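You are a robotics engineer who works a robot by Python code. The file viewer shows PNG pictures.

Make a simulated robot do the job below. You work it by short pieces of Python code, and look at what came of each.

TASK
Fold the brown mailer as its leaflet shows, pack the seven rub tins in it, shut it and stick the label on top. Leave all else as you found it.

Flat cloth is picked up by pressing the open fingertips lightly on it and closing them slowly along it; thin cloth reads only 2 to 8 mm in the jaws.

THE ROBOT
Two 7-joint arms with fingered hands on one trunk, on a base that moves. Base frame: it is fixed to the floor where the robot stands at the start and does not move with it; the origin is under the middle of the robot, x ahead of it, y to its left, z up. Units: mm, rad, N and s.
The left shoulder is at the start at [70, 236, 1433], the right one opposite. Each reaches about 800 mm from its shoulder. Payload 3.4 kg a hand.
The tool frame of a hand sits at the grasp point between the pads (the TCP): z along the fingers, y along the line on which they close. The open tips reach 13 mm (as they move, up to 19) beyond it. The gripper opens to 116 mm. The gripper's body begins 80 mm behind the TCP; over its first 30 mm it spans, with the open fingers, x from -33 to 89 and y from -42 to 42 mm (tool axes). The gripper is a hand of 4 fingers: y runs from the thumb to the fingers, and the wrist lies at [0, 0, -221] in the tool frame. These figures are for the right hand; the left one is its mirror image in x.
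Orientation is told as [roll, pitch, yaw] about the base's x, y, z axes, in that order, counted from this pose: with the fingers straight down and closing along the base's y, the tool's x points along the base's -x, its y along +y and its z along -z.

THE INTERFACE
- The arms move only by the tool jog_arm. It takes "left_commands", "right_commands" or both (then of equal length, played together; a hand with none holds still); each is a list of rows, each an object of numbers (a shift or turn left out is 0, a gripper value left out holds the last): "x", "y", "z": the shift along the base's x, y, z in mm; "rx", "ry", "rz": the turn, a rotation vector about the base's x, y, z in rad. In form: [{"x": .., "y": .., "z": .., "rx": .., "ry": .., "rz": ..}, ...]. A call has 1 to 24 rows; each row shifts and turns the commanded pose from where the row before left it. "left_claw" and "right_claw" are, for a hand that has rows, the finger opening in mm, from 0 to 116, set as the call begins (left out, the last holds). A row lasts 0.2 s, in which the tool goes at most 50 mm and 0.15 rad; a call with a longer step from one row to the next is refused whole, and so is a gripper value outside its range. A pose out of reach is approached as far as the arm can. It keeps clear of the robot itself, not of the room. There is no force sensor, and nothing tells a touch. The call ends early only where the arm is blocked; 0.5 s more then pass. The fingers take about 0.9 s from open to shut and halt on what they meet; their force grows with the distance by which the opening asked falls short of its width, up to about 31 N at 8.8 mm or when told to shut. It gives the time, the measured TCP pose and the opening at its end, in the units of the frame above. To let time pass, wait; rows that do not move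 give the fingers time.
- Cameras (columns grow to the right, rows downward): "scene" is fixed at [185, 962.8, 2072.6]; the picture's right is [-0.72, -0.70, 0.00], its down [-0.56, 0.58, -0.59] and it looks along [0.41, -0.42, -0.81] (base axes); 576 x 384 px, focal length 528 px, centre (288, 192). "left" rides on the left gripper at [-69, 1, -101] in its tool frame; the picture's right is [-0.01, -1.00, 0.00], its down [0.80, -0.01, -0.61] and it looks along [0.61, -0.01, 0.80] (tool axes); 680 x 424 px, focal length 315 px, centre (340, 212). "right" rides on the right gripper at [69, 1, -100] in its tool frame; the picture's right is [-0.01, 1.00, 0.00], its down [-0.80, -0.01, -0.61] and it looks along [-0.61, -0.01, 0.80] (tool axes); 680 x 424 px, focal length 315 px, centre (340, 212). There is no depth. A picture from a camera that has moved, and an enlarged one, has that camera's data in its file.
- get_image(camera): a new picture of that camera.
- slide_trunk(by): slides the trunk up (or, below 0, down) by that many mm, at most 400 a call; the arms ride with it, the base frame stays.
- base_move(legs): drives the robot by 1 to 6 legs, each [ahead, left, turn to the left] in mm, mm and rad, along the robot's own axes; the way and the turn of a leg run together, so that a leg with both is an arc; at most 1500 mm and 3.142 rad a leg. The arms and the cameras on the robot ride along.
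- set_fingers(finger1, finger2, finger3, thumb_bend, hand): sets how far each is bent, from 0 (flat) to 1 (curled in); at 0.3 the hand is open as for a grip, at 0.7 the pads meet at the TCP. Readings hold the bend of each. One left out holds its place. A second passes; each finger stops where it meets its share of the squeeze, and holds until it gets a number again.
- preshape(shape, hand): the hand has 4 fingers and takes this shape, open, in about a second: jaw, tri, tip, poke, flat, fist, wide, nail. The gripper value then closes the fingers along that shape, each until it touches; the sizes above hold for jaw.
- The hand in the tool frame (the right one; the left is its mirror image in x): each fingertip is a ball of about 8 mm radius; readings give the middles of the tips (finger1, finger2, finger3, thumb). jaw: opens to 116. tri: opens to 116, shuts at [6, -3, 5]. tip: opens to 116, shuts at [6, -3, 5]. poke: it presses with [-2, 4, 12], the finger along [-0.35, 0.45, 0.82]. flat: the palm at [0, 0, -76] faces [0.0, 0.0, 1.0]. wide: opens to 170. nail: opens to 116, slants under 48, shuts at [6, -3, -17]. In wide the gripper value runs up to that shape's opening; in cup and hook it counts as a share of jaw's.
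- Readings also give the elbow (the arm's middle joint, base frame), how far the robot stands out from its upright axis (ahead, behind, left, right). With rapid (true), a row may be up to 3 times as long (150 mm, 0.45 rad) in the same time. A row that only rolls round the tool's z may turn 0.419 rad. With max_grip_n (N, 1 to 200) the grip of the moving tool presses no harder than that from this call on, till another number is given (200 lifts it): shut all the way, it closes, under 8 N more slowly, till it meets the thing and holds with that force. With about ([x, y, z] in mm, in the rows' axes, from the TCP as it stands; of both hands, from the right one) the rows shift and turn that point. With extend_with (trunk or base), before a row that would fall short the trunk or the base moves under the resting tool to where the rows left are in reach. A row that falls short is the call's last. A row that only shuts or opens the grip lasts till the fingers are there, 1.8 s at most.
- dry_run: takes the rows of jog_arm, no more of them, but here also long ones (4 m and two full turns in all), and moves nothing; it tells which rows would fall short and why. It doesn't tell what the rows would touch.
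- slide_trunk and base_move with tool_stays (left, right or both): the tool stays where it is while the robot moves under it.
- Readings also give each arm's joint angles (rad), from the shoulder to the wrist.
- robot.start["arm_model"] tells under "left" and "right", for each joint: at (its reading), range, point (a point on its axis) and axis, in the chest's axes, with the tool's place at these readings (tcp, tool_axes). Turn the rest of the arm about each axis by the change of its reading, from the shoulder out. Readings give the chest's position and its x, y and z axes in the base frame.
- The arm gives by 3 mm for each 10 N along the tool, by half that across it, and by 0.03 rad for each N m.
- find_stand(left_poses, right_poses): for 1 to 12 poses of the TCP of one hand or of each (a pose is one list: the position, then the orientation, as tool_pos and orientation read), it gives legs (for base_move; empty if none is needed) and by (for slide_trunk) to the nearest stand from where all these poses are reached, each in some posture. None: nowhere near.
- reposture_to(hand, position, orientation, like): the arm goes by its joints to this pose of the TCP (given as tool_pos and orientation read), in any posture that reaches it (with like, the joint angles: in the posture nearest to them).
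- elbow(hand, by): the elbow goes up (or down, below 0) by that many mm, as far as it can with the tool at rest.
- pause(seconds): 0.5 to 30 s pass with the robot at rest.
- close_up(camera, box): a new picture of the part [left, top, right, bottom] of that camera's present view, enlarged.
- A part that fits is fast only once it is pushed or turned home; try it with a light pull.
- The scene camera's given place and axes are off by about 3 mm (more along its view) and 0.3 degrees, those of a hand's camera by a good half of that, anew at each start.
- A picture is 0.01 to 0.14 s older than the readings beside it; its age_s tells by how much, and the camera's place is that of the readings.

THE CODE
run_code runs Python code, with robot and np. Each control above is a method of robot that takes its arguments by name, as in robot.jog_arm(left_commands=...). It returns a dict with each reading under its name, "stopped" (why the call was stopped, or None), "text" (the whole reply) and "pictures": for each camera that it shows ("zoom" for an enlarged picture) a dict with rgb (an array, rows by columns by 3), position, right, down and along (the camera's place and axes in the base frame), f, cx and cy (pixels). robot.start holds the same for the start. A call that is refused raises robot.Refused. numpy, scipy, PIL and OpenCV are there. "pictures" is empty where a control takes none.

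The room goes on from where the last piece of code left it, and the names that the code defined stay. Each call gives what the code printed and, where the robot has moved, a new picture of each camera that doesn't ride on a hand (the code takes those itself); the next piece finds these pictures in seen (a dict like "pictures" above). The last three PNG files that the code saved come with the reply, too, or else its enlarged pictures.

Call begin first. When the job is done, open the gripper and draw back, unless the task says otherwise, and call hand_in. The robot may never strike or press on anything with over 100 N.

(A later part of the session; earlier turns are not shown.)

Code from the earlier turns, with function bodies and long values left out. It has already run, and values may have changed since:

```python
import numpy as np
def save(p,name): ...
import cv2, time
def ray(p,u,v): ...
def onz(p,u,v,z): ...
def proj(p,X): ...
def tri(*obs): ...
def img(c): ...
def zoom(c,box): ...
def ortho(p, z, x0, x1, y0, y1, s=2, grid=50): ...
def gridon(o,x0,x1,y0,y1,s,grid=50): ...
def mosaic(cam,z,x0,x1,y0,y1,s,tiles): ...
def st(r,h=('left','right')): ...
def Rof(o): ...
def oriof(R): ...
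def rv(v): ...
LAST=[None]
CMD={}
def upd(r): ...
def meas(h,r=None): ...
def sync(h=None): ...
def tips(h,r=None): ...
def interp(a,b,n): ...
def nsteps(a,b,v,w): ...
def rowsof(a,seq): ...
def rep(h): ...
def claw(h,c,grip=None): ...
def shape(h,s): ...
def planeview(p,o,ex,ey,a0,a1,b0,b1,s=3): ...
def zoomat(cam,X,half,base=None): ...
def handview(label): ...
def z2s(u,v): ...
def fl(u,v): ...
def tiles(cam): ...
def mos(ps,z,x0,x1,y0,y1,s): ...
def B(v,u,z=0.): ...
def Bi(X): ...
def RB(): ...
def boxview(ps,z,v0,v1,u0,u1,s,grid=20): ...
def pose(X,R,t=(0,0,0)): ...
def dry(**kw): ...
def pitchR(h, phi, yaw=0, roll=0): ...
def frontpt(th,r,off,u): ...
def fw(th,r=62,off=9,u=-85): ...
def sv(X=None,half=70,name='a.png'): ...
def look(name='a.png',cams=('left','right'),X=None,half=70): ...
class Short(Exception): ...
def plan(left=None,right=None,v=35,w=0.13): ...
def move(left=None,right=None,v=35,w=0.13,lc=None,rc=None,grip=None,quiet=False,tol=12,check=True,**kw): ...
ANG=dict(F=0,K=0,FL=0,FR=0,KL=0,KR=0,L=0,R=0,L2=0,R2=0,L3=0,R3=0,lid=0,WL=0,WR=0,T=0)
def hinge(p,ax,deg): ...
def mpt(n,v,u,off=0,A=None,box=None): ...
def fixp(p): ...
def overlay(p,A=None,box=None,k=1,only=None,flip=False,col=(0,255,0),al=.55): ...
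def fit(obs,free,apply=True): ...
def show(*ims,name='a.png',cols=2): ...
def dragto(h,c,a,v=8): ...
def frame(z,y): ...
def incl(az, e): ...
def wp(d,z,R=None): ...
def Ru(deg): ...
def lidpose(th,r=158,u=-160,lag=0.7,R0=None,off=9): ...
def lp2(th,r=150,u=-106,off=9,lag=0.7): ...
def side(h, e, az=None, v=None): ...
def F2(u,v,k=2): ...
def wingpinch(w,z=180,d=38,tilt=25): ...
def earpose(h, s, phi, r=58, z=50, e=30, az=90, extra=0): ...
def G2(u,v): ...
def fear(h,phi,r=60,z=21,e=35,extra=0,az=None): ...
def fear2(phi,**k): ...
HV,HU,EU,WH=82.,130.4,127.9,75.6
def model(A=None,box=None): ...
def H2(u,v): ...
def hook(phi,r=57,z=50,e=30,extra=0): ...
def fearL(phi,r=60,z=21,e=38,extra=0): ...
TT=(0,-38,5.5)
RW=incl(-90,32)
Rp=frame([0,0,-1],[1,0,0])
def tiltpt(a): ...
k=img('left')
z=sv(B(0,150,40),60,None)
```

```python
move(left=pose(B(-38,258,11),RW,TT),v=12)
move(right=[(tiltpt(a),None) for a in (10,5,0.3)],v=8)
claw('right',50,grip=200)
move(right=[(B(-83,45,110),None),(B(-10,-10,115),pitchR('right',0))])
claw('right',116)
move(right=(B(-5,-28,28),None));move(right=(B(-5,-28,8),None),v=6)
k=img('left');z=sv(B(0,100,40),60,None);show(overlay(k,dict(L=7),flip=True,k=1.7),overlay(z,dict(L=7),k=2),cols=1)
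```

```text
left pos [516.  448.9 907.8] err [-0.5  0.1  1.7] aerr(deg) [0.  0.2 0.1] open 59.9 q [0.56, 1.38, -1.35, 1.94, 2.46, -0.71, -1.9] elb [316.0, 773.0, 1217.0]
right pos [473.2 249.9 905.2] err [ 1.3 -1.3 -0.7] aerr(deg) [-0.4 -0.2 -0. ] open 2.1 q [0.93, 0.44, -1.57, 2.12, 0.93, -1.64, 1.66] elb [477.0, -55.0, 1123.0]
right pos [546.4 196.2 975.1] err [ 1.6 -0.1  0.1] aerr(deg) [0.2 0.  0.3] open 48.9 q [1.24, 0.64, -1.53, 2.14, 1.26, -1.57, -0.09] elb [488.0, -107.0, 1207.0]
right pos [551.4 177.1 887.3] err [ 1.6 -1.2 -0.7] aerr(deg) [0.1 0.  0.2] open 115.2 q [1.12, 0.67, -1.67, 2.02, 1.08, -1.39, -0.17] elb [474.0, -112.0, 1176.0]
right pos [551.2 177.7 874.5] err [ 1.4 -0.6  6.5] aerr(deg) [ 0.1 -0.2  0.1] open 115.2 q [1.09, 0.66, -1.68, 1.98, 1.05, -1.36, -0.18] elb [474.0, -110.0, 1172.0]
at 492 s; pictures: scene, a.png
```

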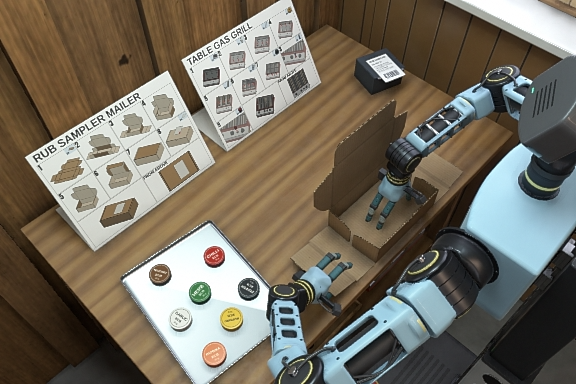

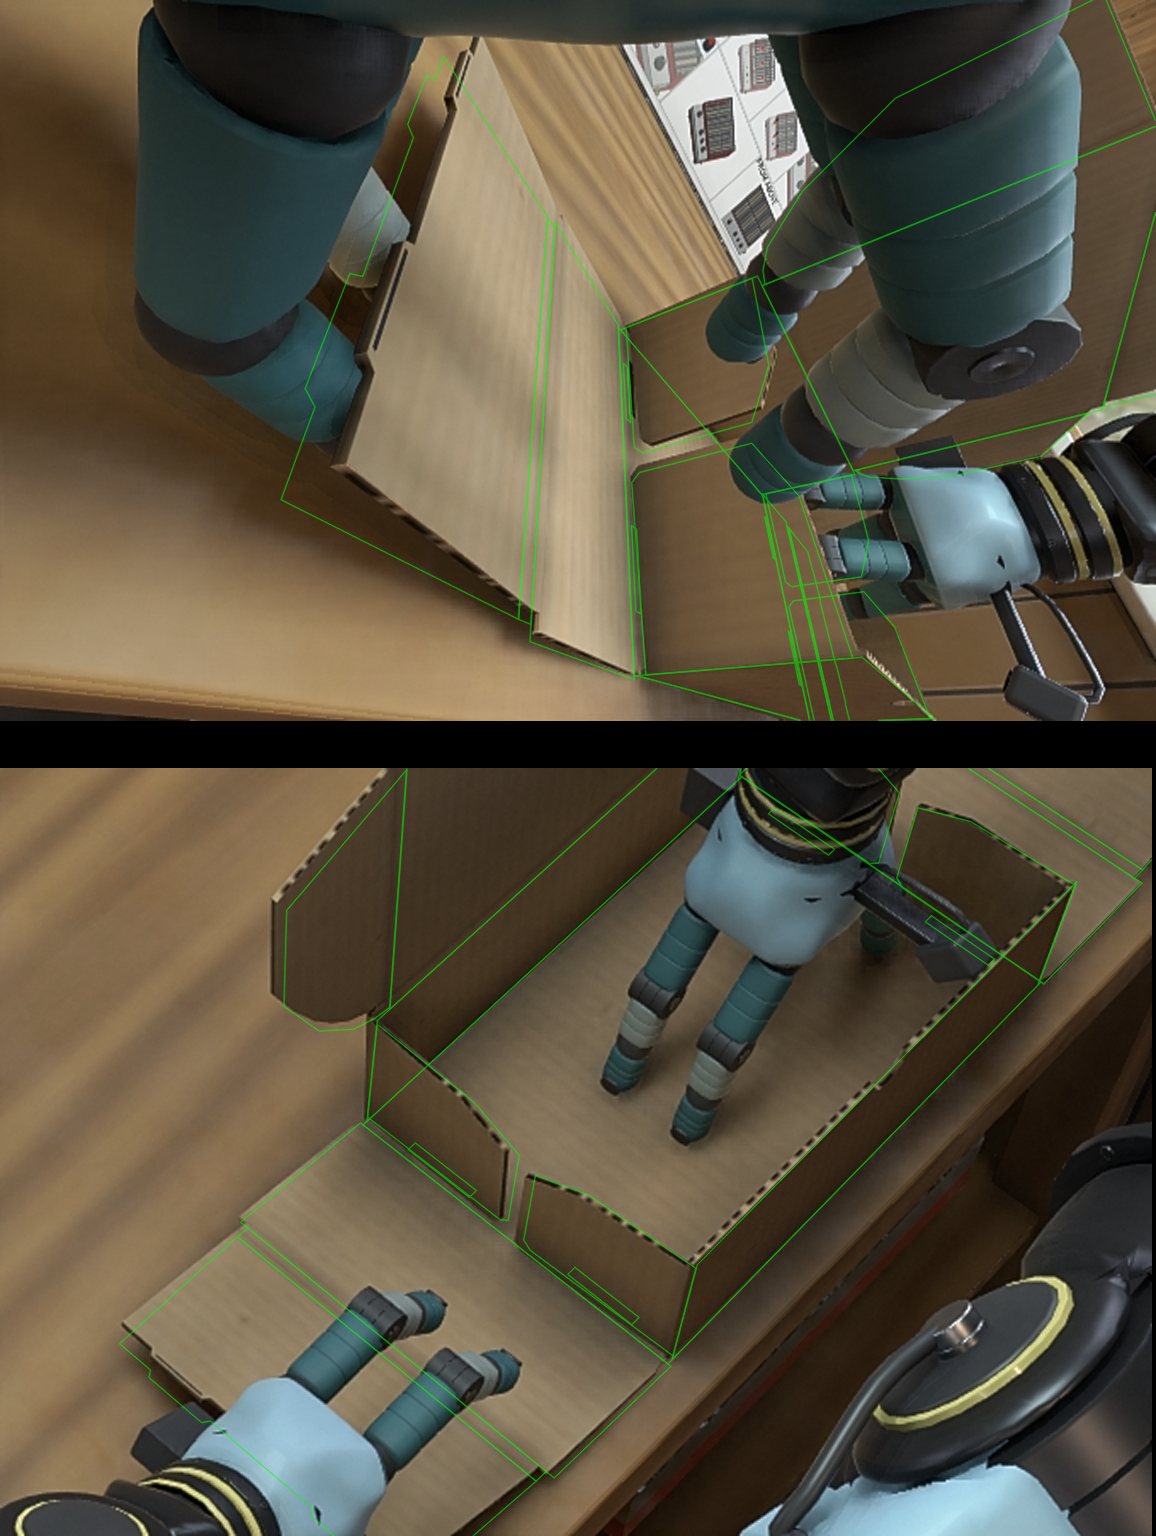

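```python
ANG.update(K=87.5)
def sidept(t,th,be,d,off=9,v=0):
    # point off the outer face of the inner panel; t=+1 left, -1 right
    a=np.radians(th);b=np.radians(th+be/2);c=np.radians(th+be)
    s=75.9*np.cos(a)+6.4*np.cos(b)+d*np.cos(c)+off*np.sin(c)
    z=1+75.9*np.sin(a)+6.4*np.sin(b)+d*np.sin(c)-off*np.cos(c)
    return B(v,t*(HU+s),z)
def raisepose(th,be,v): return pose(sidept(1,th,be,46,v=v),RW,TT)
move(left=[raisepose(10,8,-36),raisepose(20,15,-30),raisepose(35,18,-22),raisepose(50,18,-15)],v=10)
k=img('left');z=sv(B(0,100,60),60,None);A=dict(L=50,L2=9,L3=9);show(overlay(k,A,flip=True,k=1.2),overlay(z,A,k=1.4))
```

```text
left pos [ 537.8  399.7 1001. ] err [-1.7  0.8  2. ] aerr(deg) [0.  0.2 0.2] open 60.5 q [0.73, 1.4, -1.25, 2.17, 2.26, -0.71, -1.44] elb [325.0, 775.0, 1229.0]
at 495 s; pictures: scene, a.png
```

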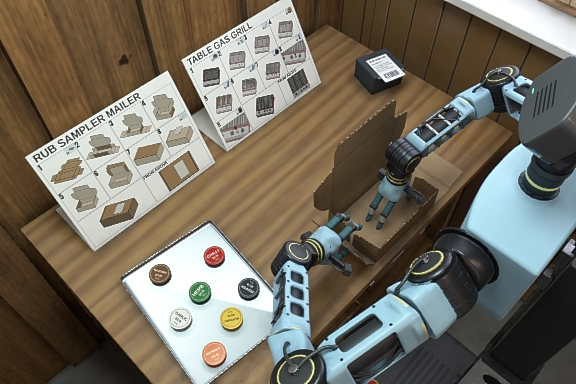

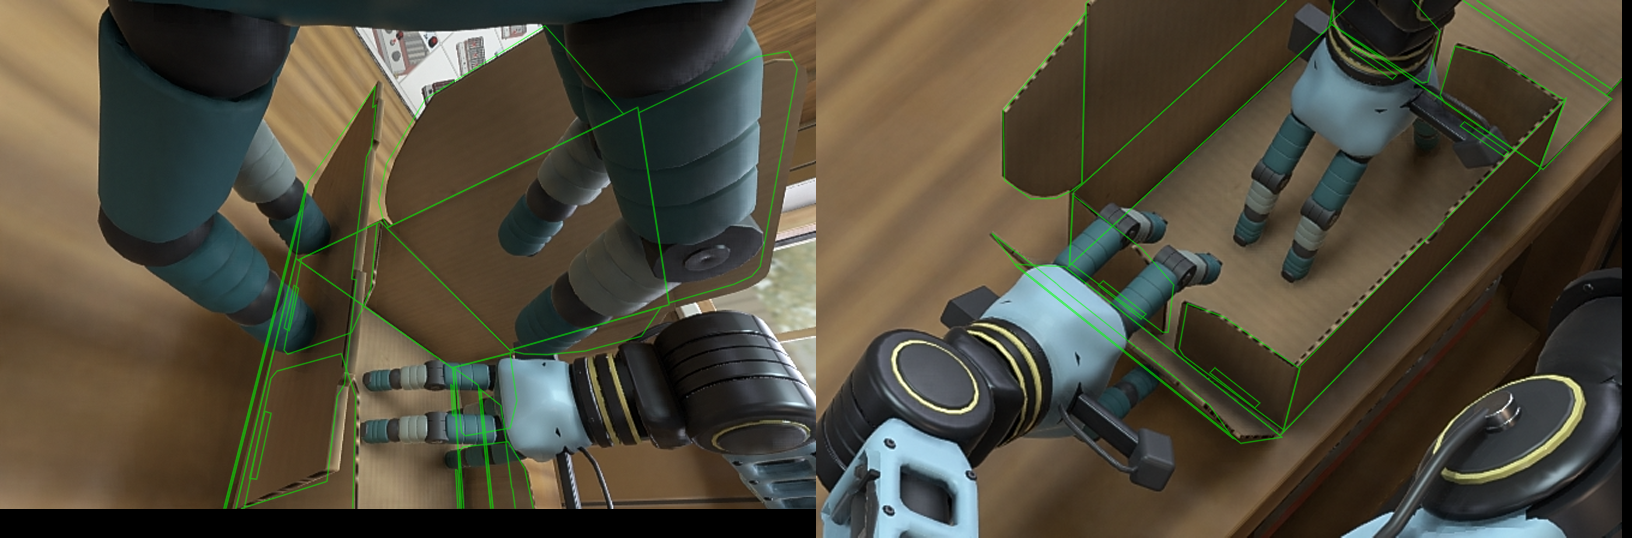

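```python
move(left=[raisepose(65,20,-8),raisepose(80,20,0),raisepose(90,22,0)],v=8)
k0=img('left');z0=sv(B(0,100,60),60,None)
move(left=[raisepose(90,38,0),raisepose(90,55,0)],v=6)
upd(robot.pause(seconds=8))
k=img('left');z=sv(B(0,100,60),60,None);A0=dict(L=90,L2=11,L3=11);A=dict(L=90,L2=27,L3=27)
show(overlay(k0,A0,flip=True,k=1.2),overlay(z0,A0,k=1.4),overlay(k,A,flip=True,k=1.2),overlay(z,A,k=1.4))
```

```text
left pos [ 552.6  312.7 1025.5] err [-2.1  1.6  1.2] aerr(deg) [0.2 0.1 0.1] open 61.0 q [0.91, 1.15, -1.34, 2.2, 1.91, -0.63, -0.96] elb [382.0, 745.0, 1201.0]
left pos [ 553.5  287.1 1013.3] err [-1.2  1.3  1.8] aerr(deg) [0.2 0.2 0.1] open 58.5 q [0.92, 1.05, -1.38, 2.17, 1.8, -0.6, -0.87] elb [400.0, 729.0, 1188.0]
at 508 s; pictures: scene, a.png
```

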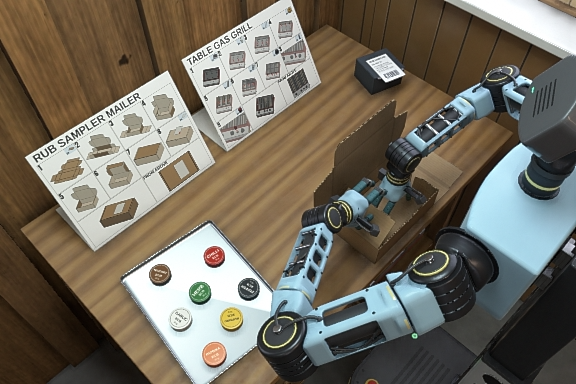

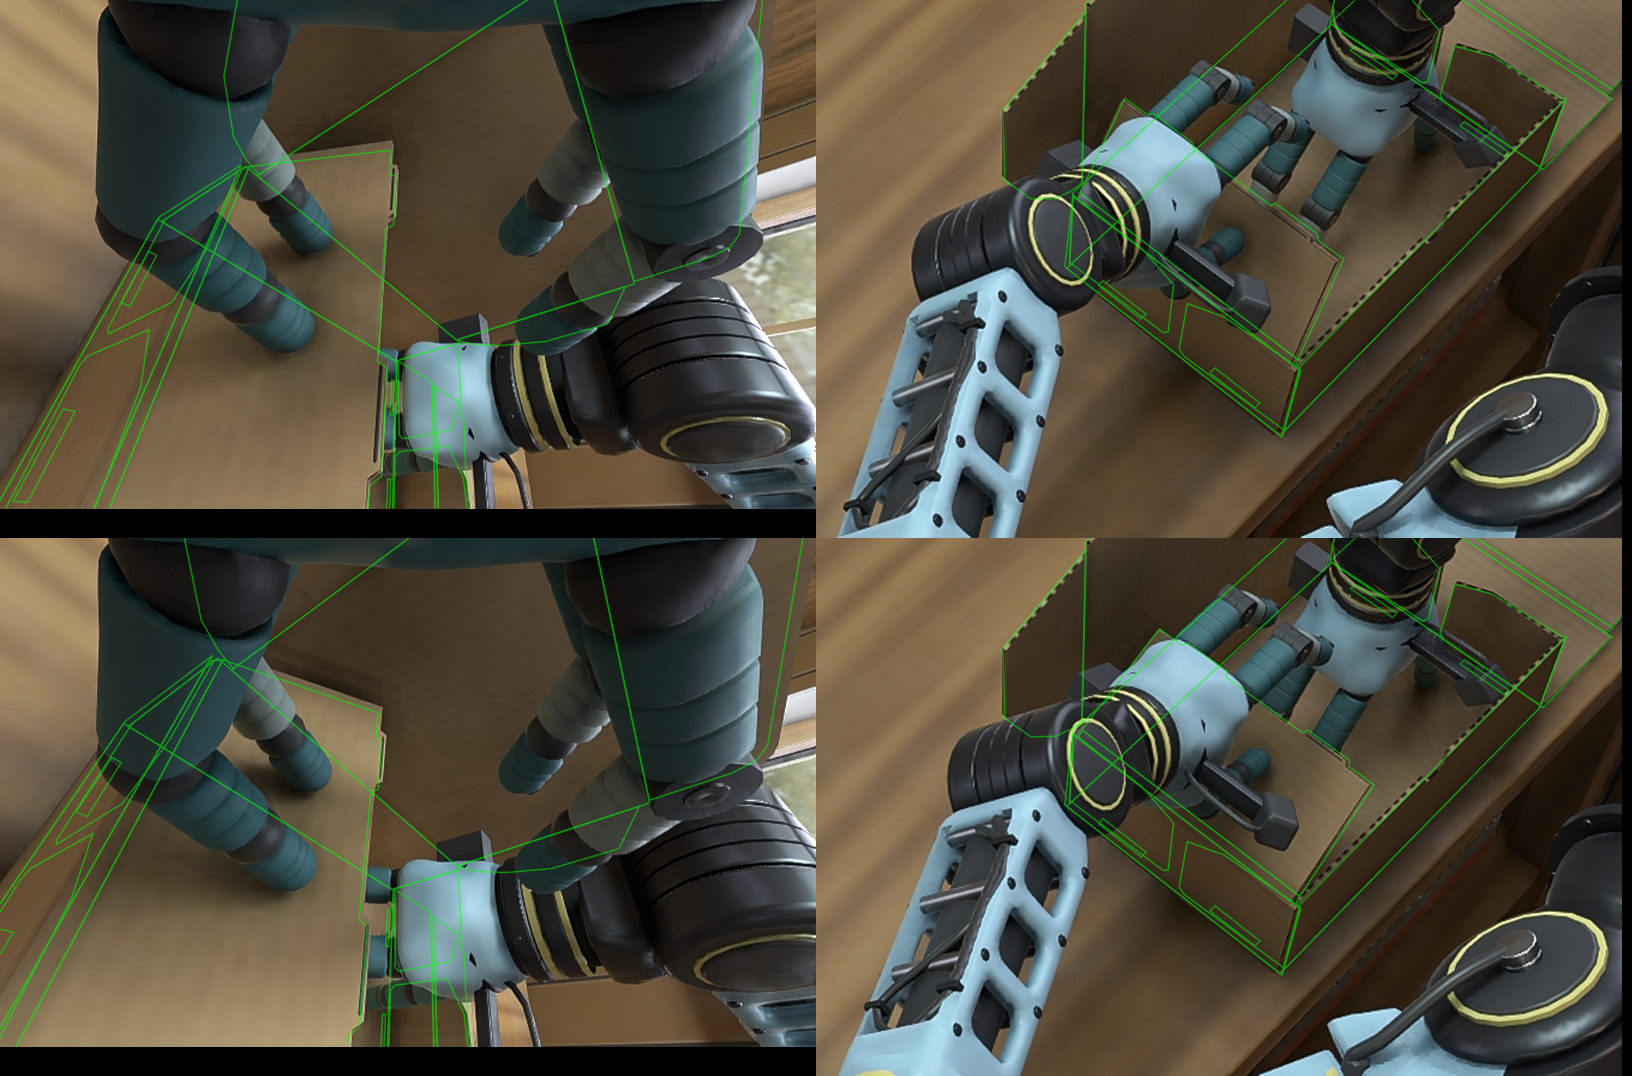

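```python
def rollpose(h,be,d=50,zt=26,gap=1.5,back=0):
    t=1 if h=='left' else -1
    Fp=Bi(sidept(t,90,be,d));Tp=np.array([0,t*(HU+9+gap),zt])
    y=Fp-Tp;L=np.linalg.norm(y);y/=L
    z=np.array([0,-t*y[2],t*y[1]])
    R=frame(z,y);X=B(*((Fp+Tp)/2))-R[:,2]*back
    return pose(X,R,(0,0,5.5)),L-16
move(left=[raisepose(90,25,0),raisepose(75,18,0),raisepose(58,18,0)],v=10)
p,R=CMD['left'];move(left=(p+RB()@[0,55,5],R))
z0=sv(B(0,100,60),60,None)
P_,op=rollpose('left',55);print(op,P_)
move(left=(P_[0]+RB()@[0,115,10],P_[1]),lc=op)
k=img('left');z=sv(B(0,100,60),60,None);A=dict(L=68,L2=10,L3=10)
show(overlay(k,A,flip=True,k=1.2),overlay(z,A,k=1.4))
```

```text
left pos [ 553.2  384.2 1010.2] err [-1.3  0.4  1.3] aerr(deg) [-0.1  0.2  0.1] open 59.6 q [0.76, 1.33, -1.23, 2.14, 2.2, -0.72, -1.34] elb [341.0, 769.0, 1224.0]
left pos [ 553.9  438.7 1013.9] err [-0.6 -0.1  0. ] aerr(deg) [-0.1  0.1  0.1] open 59.6 q [0.71, 1.47, -1.18, 2.09, 2.39, -0.83, -1.55] elb [315.0, 780.0, 1246.0]
88.90748090182747 (array([554.6, 327.4, 934.9]), array([[ 1. ,  0. ,  0. ],
       [ 0. , -0.5, -0.9],
       [ 0. ,  0.9, -0.5]]))
left pos [551.9 442.6 945.7] err [-2.6  0.2  0.8] aerr(deg) [ 0.   0.1 -0.1] open 90.3 q [0.67, 1.34, -1.32, 1.89, 2.52, -0.81, -1.85] elb [329.0, 769.0, 1215.0]
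at 514 s; pictures: scene, a.png
```

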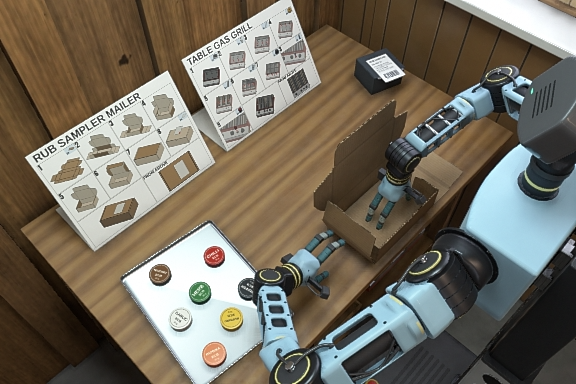

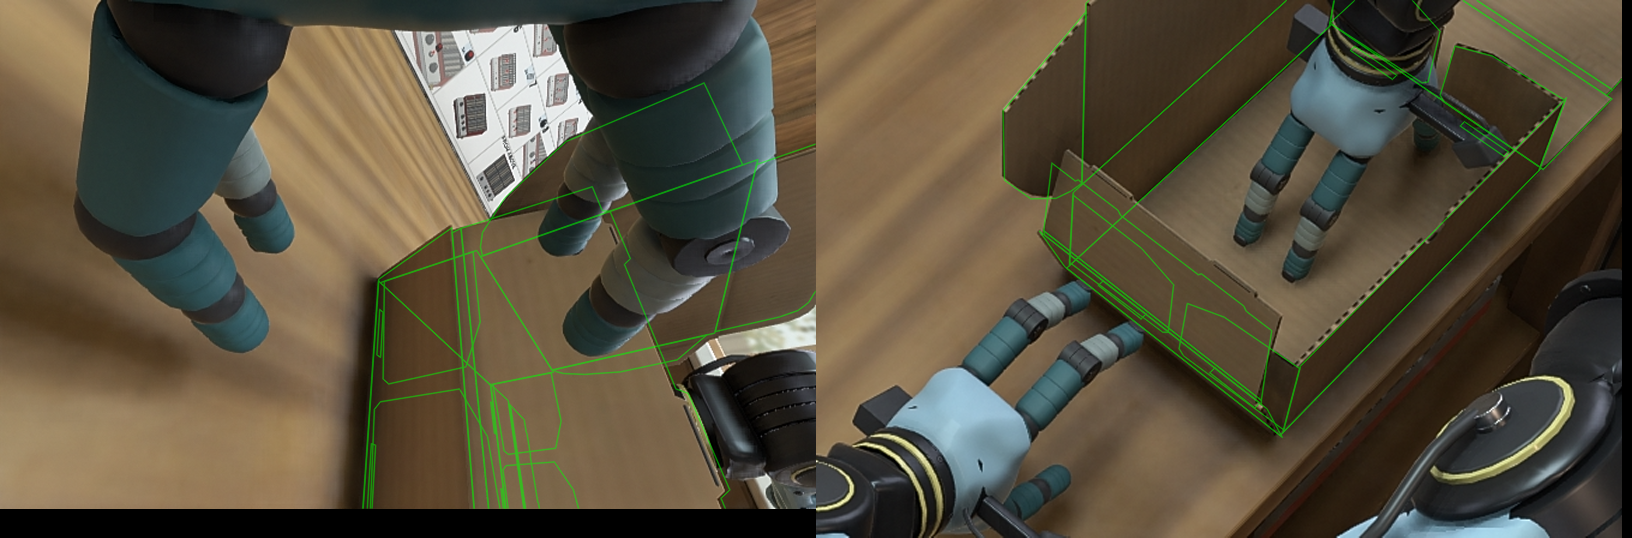

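```python
move(left=[(P_[0]+RB()@[0,65,8],None),(P_[0]+RB()@[0,30,8],None),P_],v=8)
ims=[overlay(img('left'),dict(L=90,L2=27,L3=27),flip=True)]
for be in (64,72,80,88,96,104,112,120):
    P_,op=rollpose('left',be)
    r=move(left=P_,lc=op,grip=15,v=8,w=0.05,quiet=True)
    print(be,round(op,1),r['left_opening'],meas('left')[0]-CMD['left'][0])
    if be in (88,120): ims.append(overlay(img('left'),dict(L=90,L2=be/2,L3=be/2),flip=True))
ims.append(overlay(sv(B(0,100,60),45,None),dict(L=90,L2=60,L3=60)))
show(*ims)
```

```text
left pos [553.8 328.4 937.6] err [-0.8  1.   2.7] aerr(deg) [ 0.1  0.2 -0.1] open 89.3 q [0.73, 1.08, -1.4, 1.96, 2.2, -0.56, -1.5] elb [377.0, 738.0, 1170.0]
64 86.3 88.8 [-1.1  1.3  0.6]
72 83.5 77.9 [-0.2  1.9  2.2]
80 80.2 73.3 [-1.2  0.6  0.3]
88 76.5 76.6 [-0.6  0.7  0.7]
96 72.4 64.9 [-0.5  0.9 -0.2]
104 67.9 67.8 [-1.9  0.5  2.2]
112 63.0 55.4 [-0.2  2.6  0.7]
120 57.7 52.4 [0.3 1.6 1.1]
at 526 s; pictures: scene, a.png
```

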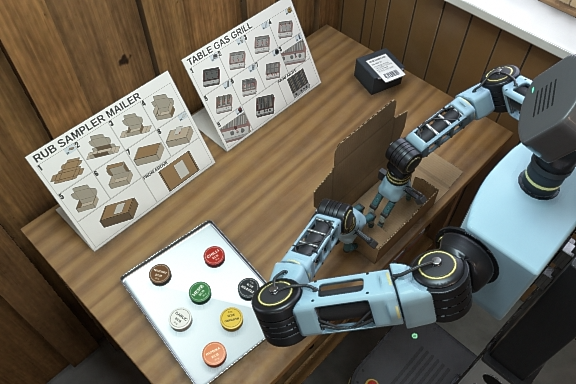

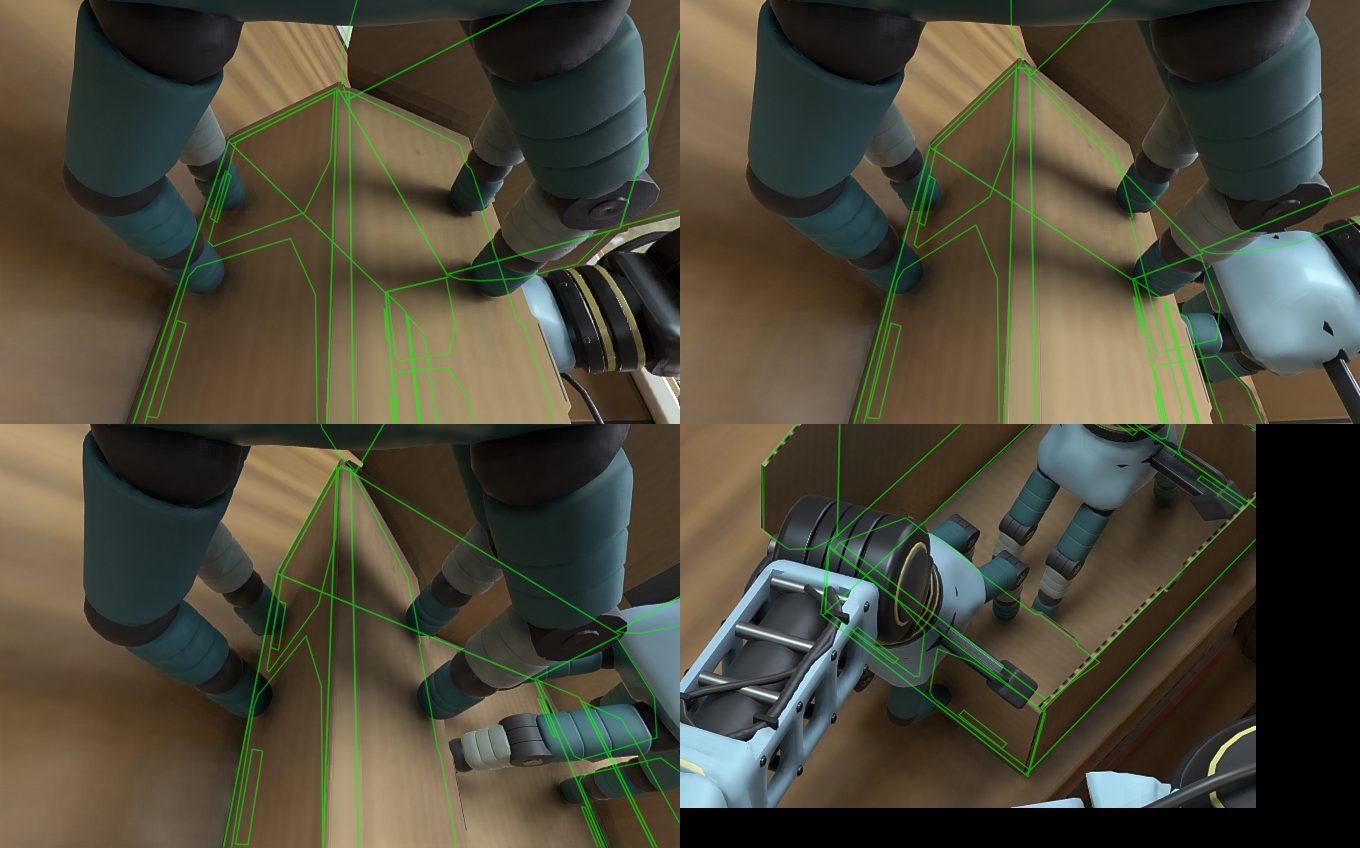

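```python
ims=[]
for be in (128,136,144,151,158,165):
    P_,op=rollpose('left',be,gap=0.5)
    r=move(left=P_,lc=op,grip=15,v=8,w=0.05,quiet=True)
    print(be,round(op,1),r['left_opening'],meas('left')[0]-CMD['left'][0])
    if be in (144,165): ims.append(overlay(img('left'),dict(L=90,L2=be/2,L3=be/2),flip=True))
A=dict(L=90,L2=82.5,L3=82.5)
ims.append(overlay(sv(B(0,100,60),45,None),A));ims.append(overlay(img('right'),A,flip=True))
show(*ims)
```

```text
128 51.3 46.5 [-0.9  1.8  2.3]
136 45.4 41.7 [-0.7  1.4  2.6]
144 39.2 38.3 [-0.4 -0.8  1.3]
151 33.6 29.5 [-0.8  3.1  1.8]
158 27.8 26.4 [-0.6  0.5  1.7]
165 21.9 25.9 [-1.5  0.2  2.6]
at 533 s; pictures: scene, a.png
```

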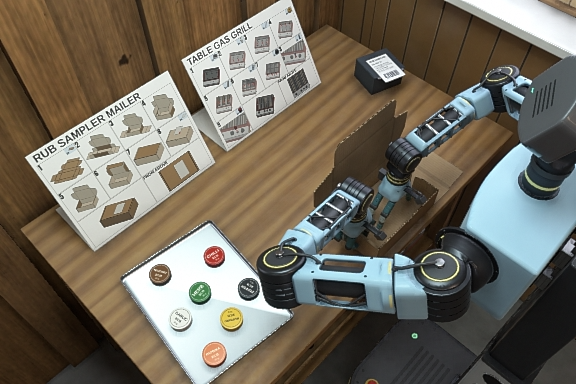

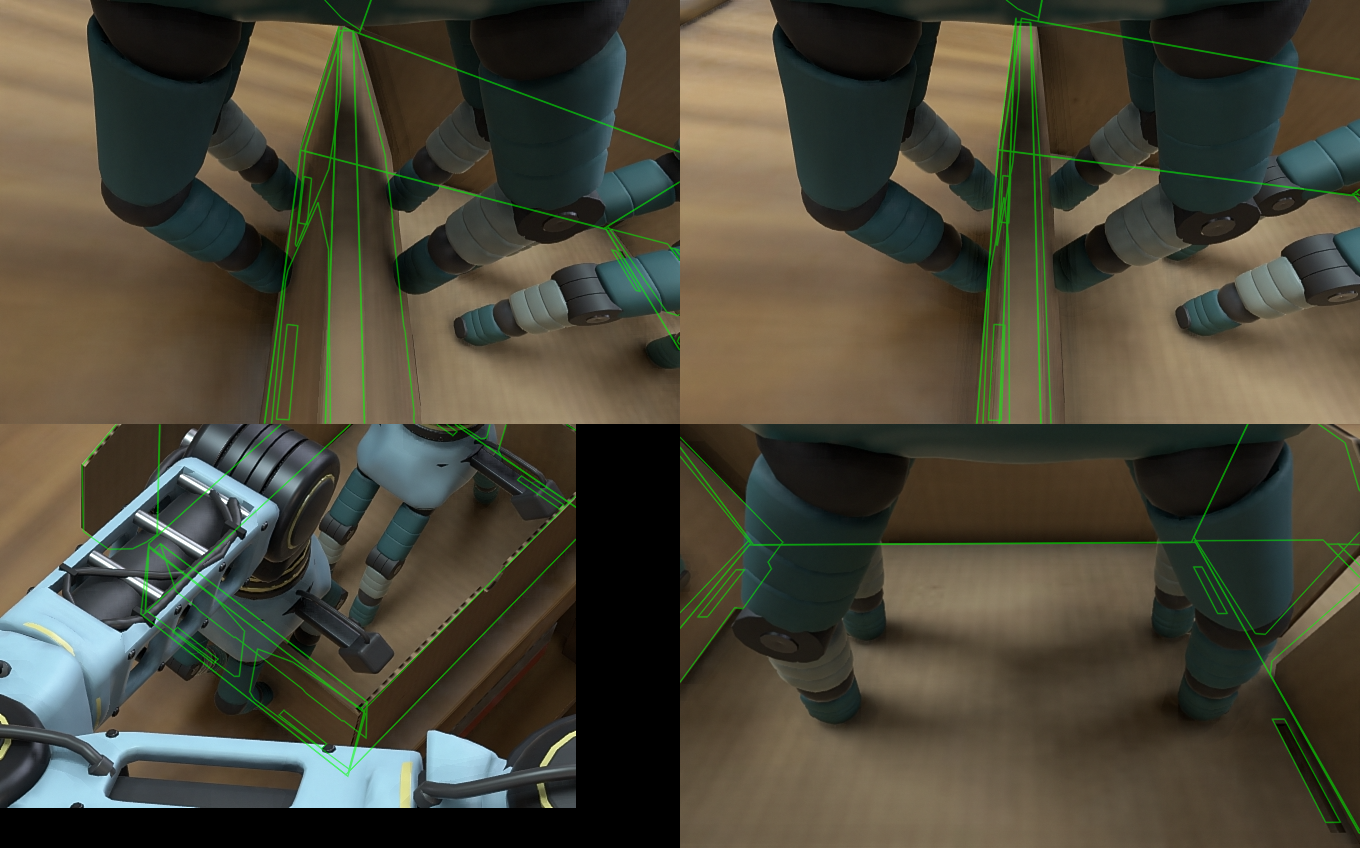

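```python
ims=[]
for be,op in ((168,16),(174,8)):
    P_,_=rollpose('left',be,gap=0.0)
    r=move(left=P_,lc=op,grip=15,v=8,w=0.05,quiet=True)
    r=upd(robot.pause(seconds=1))
    print(be,round(op,1),r['left_opening'],meas('left')[0]-CMD['left'][0],[Bi(t) for t in tips('left')])
    k=img('left');ims.append(overlay(k,dict(L=90,L2=be/2,L3=be/2),flip=True))
ims.append(zoom('left',[240,0,480,150])['rgb'][::-1,::-1])
ims.append(zoom('right',[500,100,680,212])['rgb'][::-1,::-1])
show(*ims)
```

```text
168 16 25.9 [-1.5 -0.7  3.1] [array([-20.4, 106.7,  36.8]), array([ 16.5, 106.9,  37. ]), array([ 17.1, 139.3,  31.2]), array([-21. , 140. ,  31.2])]
174 8 26.2 [-1.4 -2.6  4.2] [array([-20.3, 107.2,  36.2]), array([ 16.6, 107.3,  36.3]), array([ 18. , 140.6,  30.8]), array([-20.9, 140.6,  32.2])]
at 537 s; pictures: scene, a.png
```

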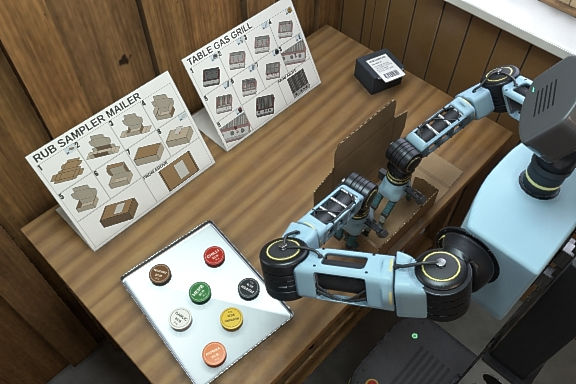

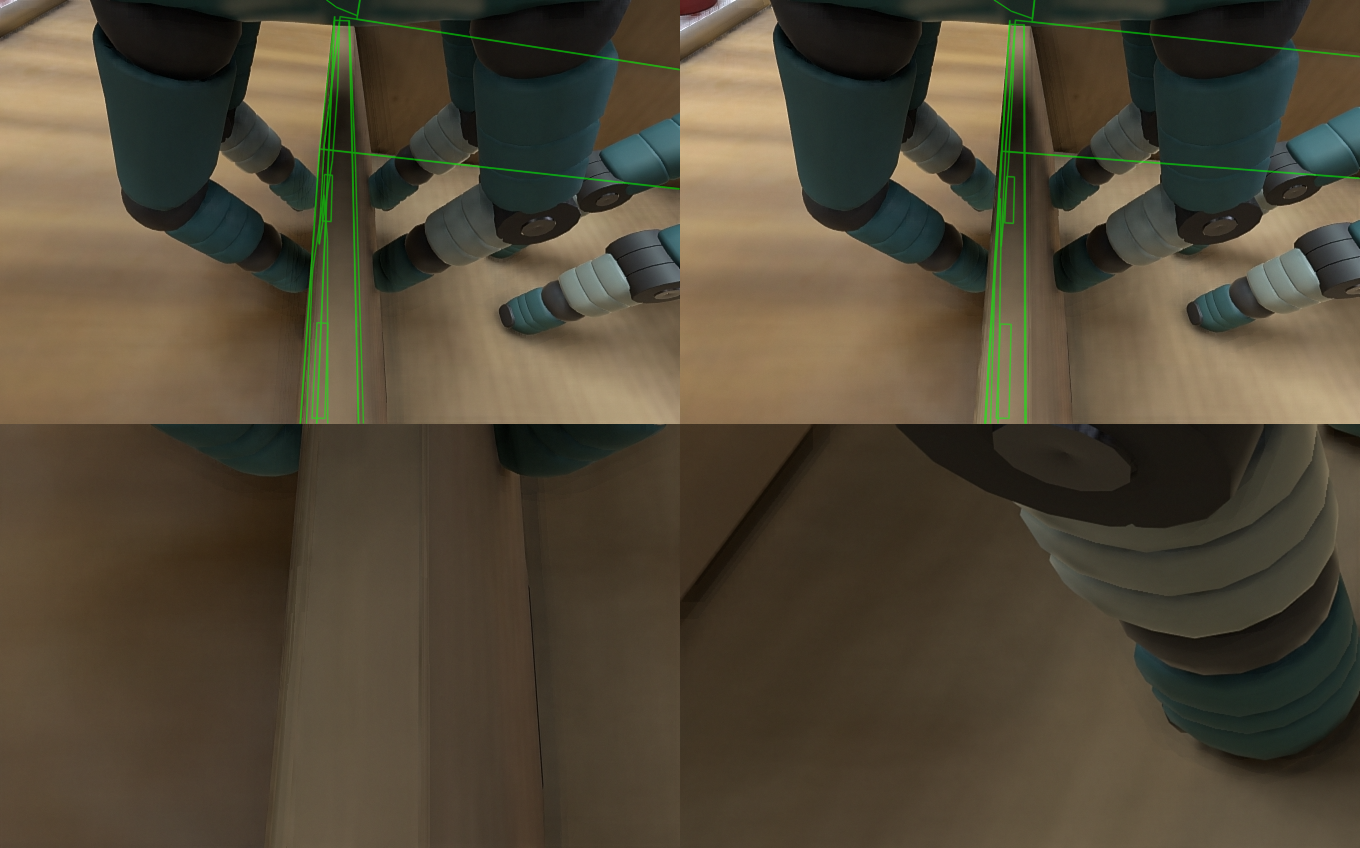

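```python
P_,_=rollpose('left',176,gap=0.0)
r=move(left=(P_[0]+[0,-1.5,5],P_[1]),v=4,w=0.05)
print([Bi(t) for t in tips('left')])
claw('left',0,grip=200);r=upd(robot.pause(seconds=1.5));rep('left')
print([Bi(t) for t in tips('left')],r['left_bend'])
k=img('left');show(overlay(k,dict(L=90,L2=90,L3=90),flip=True),zoom('right',[500,100,680,212])['rgb'][::-1,::-1])
```

```text
left pos [553.9 327.5 898.6] err [-0.7 -3.1  1.2] aerr(deg) [-0.6 -0.1 -0.1] open 25.9 q [1.3, 0.58, -1.82, 1.99, 1.19, -1.23, -0.08] elb [502.0, 634.0, 1210.0]
[array([-19.6, 105.9,  37.7]), array([ 19. , 105.3,  37.1]), array([ 17.9, 137.5,  33.5]), array([-20.2, 139.4,  34.1])]
left pos [554.  330.9 897.7] err [-0.6  0.3  0.3] aerr(deg) [ 0.4  0.1 -0. ] open 18.7 q [1.3, 0.57, -1.82, 1.98, 1.19, -1.25, -0.08] elb [505.0, 632.0, 1206.0]
[array([-19.1, 116.7,  36.4]), array([ 19. , 116.2,  37.5]), array([ 18.7, 134.9,  35.4]), array([-19.6, 135.5,  35.4])] [0.71, 0.71, 0.69, 0.64]
at 540 s; pictures: scene, a.png
```

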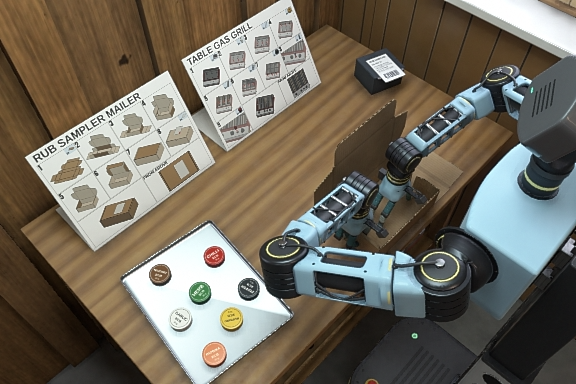

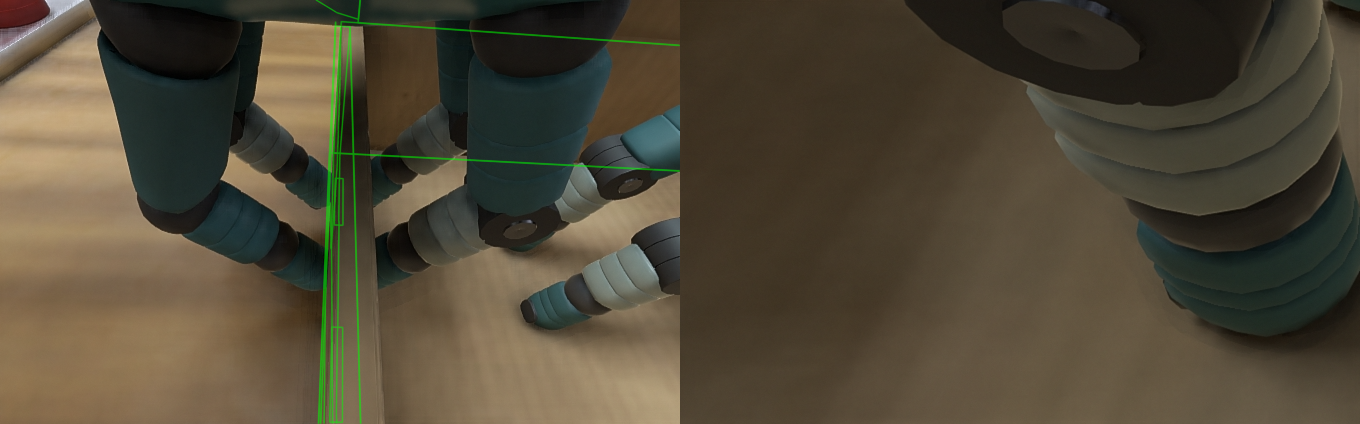

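```python
upd(robot.pause(seconds=4))
claw('left',40)
p,R=CMD['left'];move(left=(p+[0,0,75],R),v=15)
move(left=(B(-10,95,150),frame([0,-0.25,-1],[0,-1,0])),lc=70)
ANG.update(L=90,L2=90,L3=90)
k=img('left');z=sv(B(0,100,40),40,None)
show(overlay(k,flip=True,k=1.2,al=.3),overlay(z,k=1.4,al=.3),zoomat('left',B(-20,122,10),70,k)['rgb'][::-1,::-1],zoom('right',[500,100,680,300])['rgb'][::-1,::-1])
```

```text
left pos [552.3 331.  974.2] err [-2.3  0.4  1.8] aerr(deg) [ 0.2 -0.1 -0.2] open 39.8 q [1.43, 0.62, -1.72, 2.1, 1.35, -1.37, -0.06] elb [504.0, 643.0, 1242.0]
left pos [ 542.7  301.2 1013.3] err [-2.  -0.1  3.3] aerr(deg) [ 0.1 -0.1  0. ] open 69.2 q [1.42, 0.67, -1.61, 2.18, 1.41, -1.28, -0.05] elb [500.0, 656.0, 1246.0]
at 548 s; pictures: scene, a.png
```

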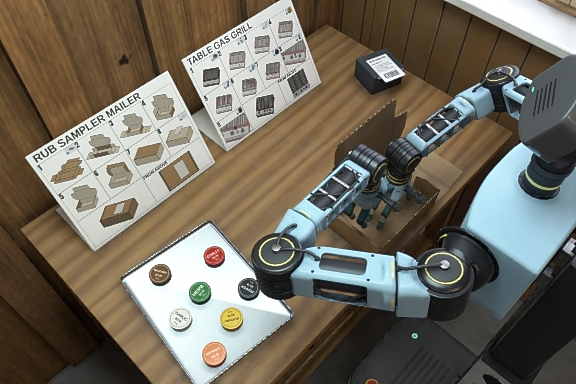

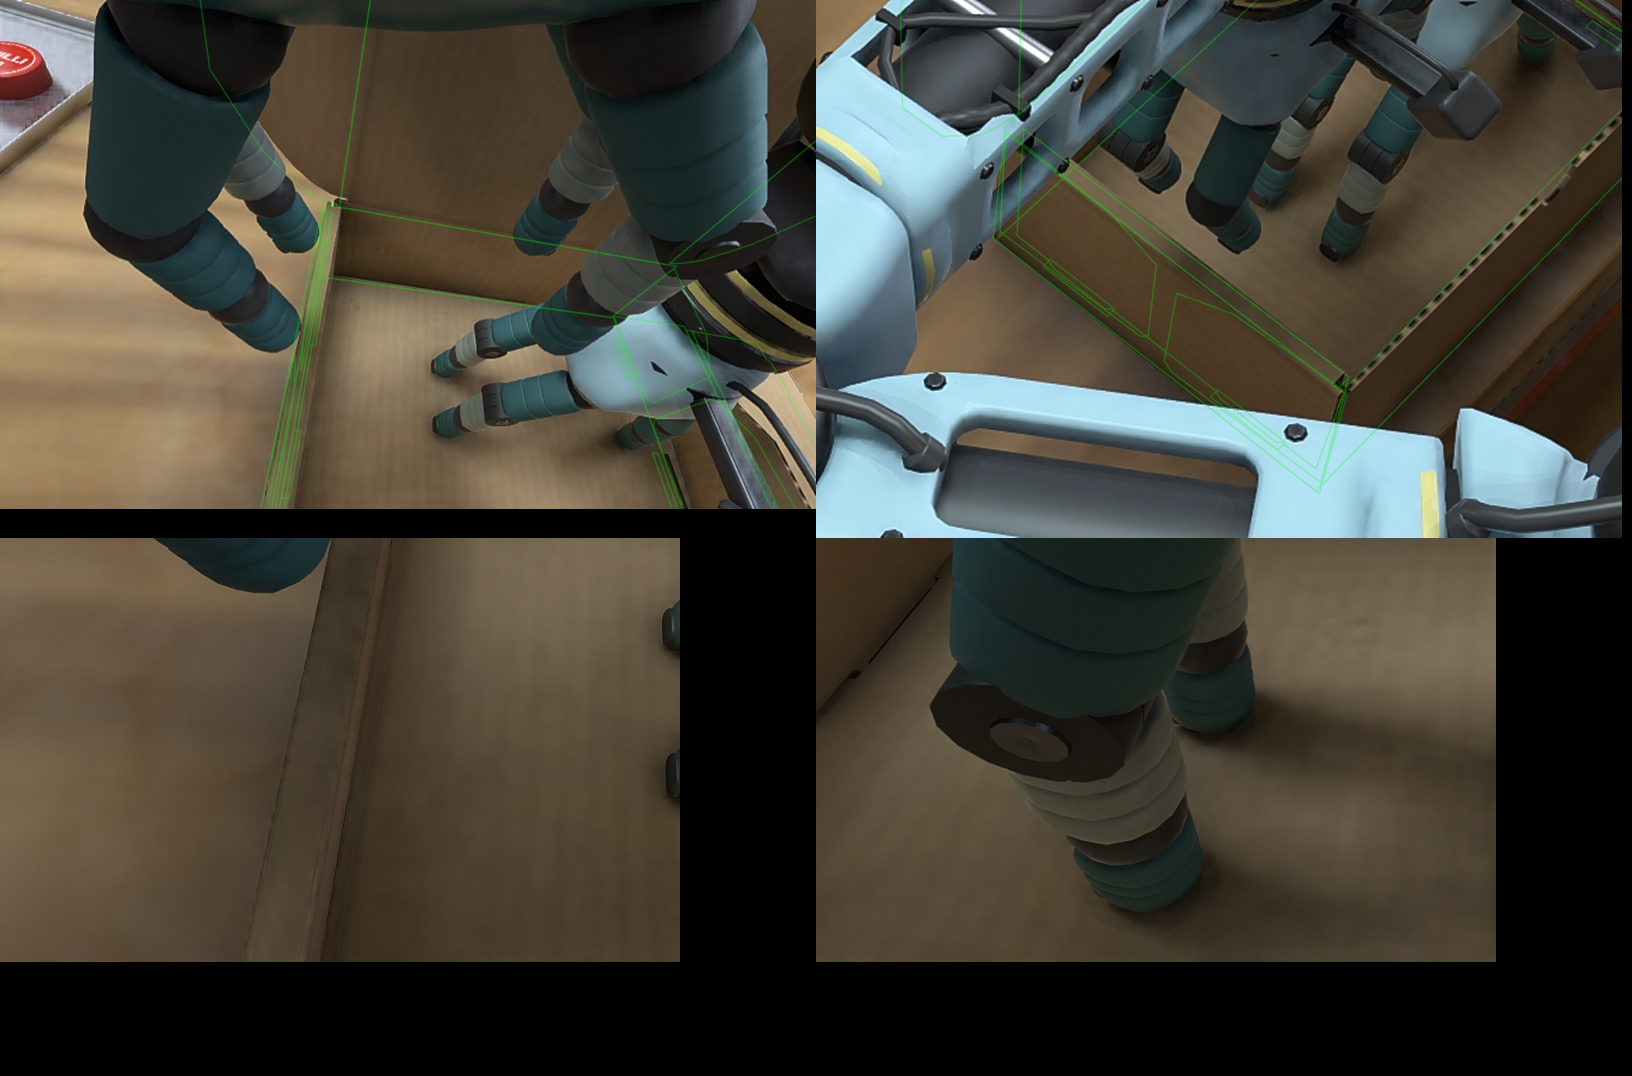

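```python
move(left=(B(-30,140,135),pitchR('left',0,0,-10)),lc=50)
p,R=CMD['right'];move(right=[(p+[0,0,115],R),(B(-20,-170,130),pitchR('right',0,0,30))],rc=116)
move(left=[(B(-70,40,120),pitchR('left',0,40)),(B(-82,-40,112),pitchR('left',0,90))])
k=img('left');z=sv(B(0,0,40),70,None)
show(overlay(k,flip=True,k=1.2),overlay(z,k=1.4))
```

```text
left pos [522.1 347.7 996.2] err [-2.5  1.4  1.2] aerr(deg) [-0.2 -0.   0. ] open 41.1 q [1.41, 0.81, -1.66, 2.3, 1.36, -1.32, -0.06] elb [474.0, 687.0, 1244.0]
right pos [535.3  36.4 990.5] err [0.3 0.1 0.5] aerr(deg) [ 0.2 -0.1  0.2] open 116.0 q [1.03, 1.58, -1.38, 2.24, 1.83, -0.99, -1.09] elb [290.0, -238.0, 1274.0]
left pos [471.9 167.  973.4] err [-1.   0.8  1.4] aerr(deg) [0.1 0.1 0.1] open 49.9 q [1.25, -0.04, -1.62, 1.79, 1.25, -1.61, 1.85] elb [526.0, 469.0, 1192.0]
at 556 s; pictures: scene, a.png
```

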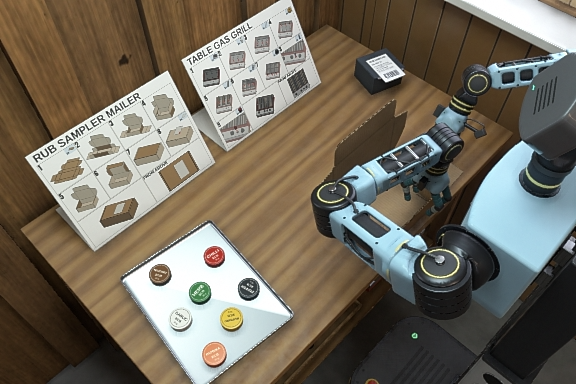

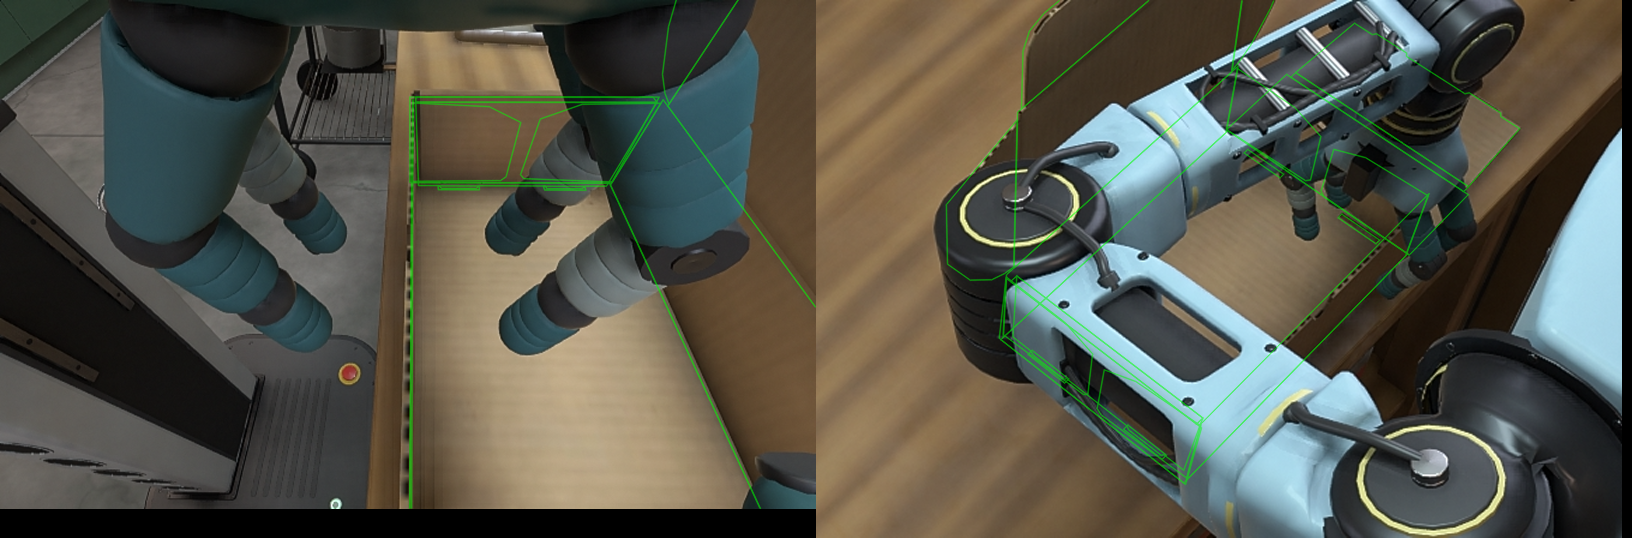

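```python
zz=zoomat('left',B(-25,124,5),36,k);show(cv2.resize(zz['rgb'][::-1,::-1],None,fx=1.7,fy=1.7,interpolation=cv2.INTER_CUBIC),name='b.png')
move(left=(B(-83,-40,45),None),v=20)
claw('left',0,grip=20)
dragto('left',[556,266],0.)
RWr=incl(90,32)
move(right=[(B(-30,-290,100),incl(90,40)),pose(B(-42,-318,45),RWr,TT)],rc=60);print(LAST[0]['stands out'])
k=img('right');z=sv(B(0,-80,40),70,None)
show(overlay(k,flip=True,k=1.2),overlay(z,k=1.4))
```

```text
left pos [472.6 166.3 906.5] err [0.7 0.1 1.5] aerr(deg) [0.2 0.1 0.2] open 49.9 q [1.15, -0.05, -1.74, 1.7, 1.13, -1.49, 1.81] elb [515.0, 467.0, 1166.0]
left pos [471.2 227.6 906.7] err [-1.8  1.6  1.7] aerr(deg) [0.1 0.1 0.2] open 1.1 q [1.18, 0.17, -1.77, 1.93, 1.12, -1.47, 1.83] elb [520.0, 527.0, 1169.0]
right pos [515.1 -36.9 941. ] err [ 1.1 -0.4  0.9] aerr(deg) [ 0.3 -0.2 -0.1] open 54.0 q [0.87, 1.58, -1.6, 1.73, 2.68, -1.08, -2.16] elb [286.0, -238.0, 1262.0]
[393.0, 263.0, 313.0, 577.0]
at 564 s; pictures: scene, b.png, a.png
```

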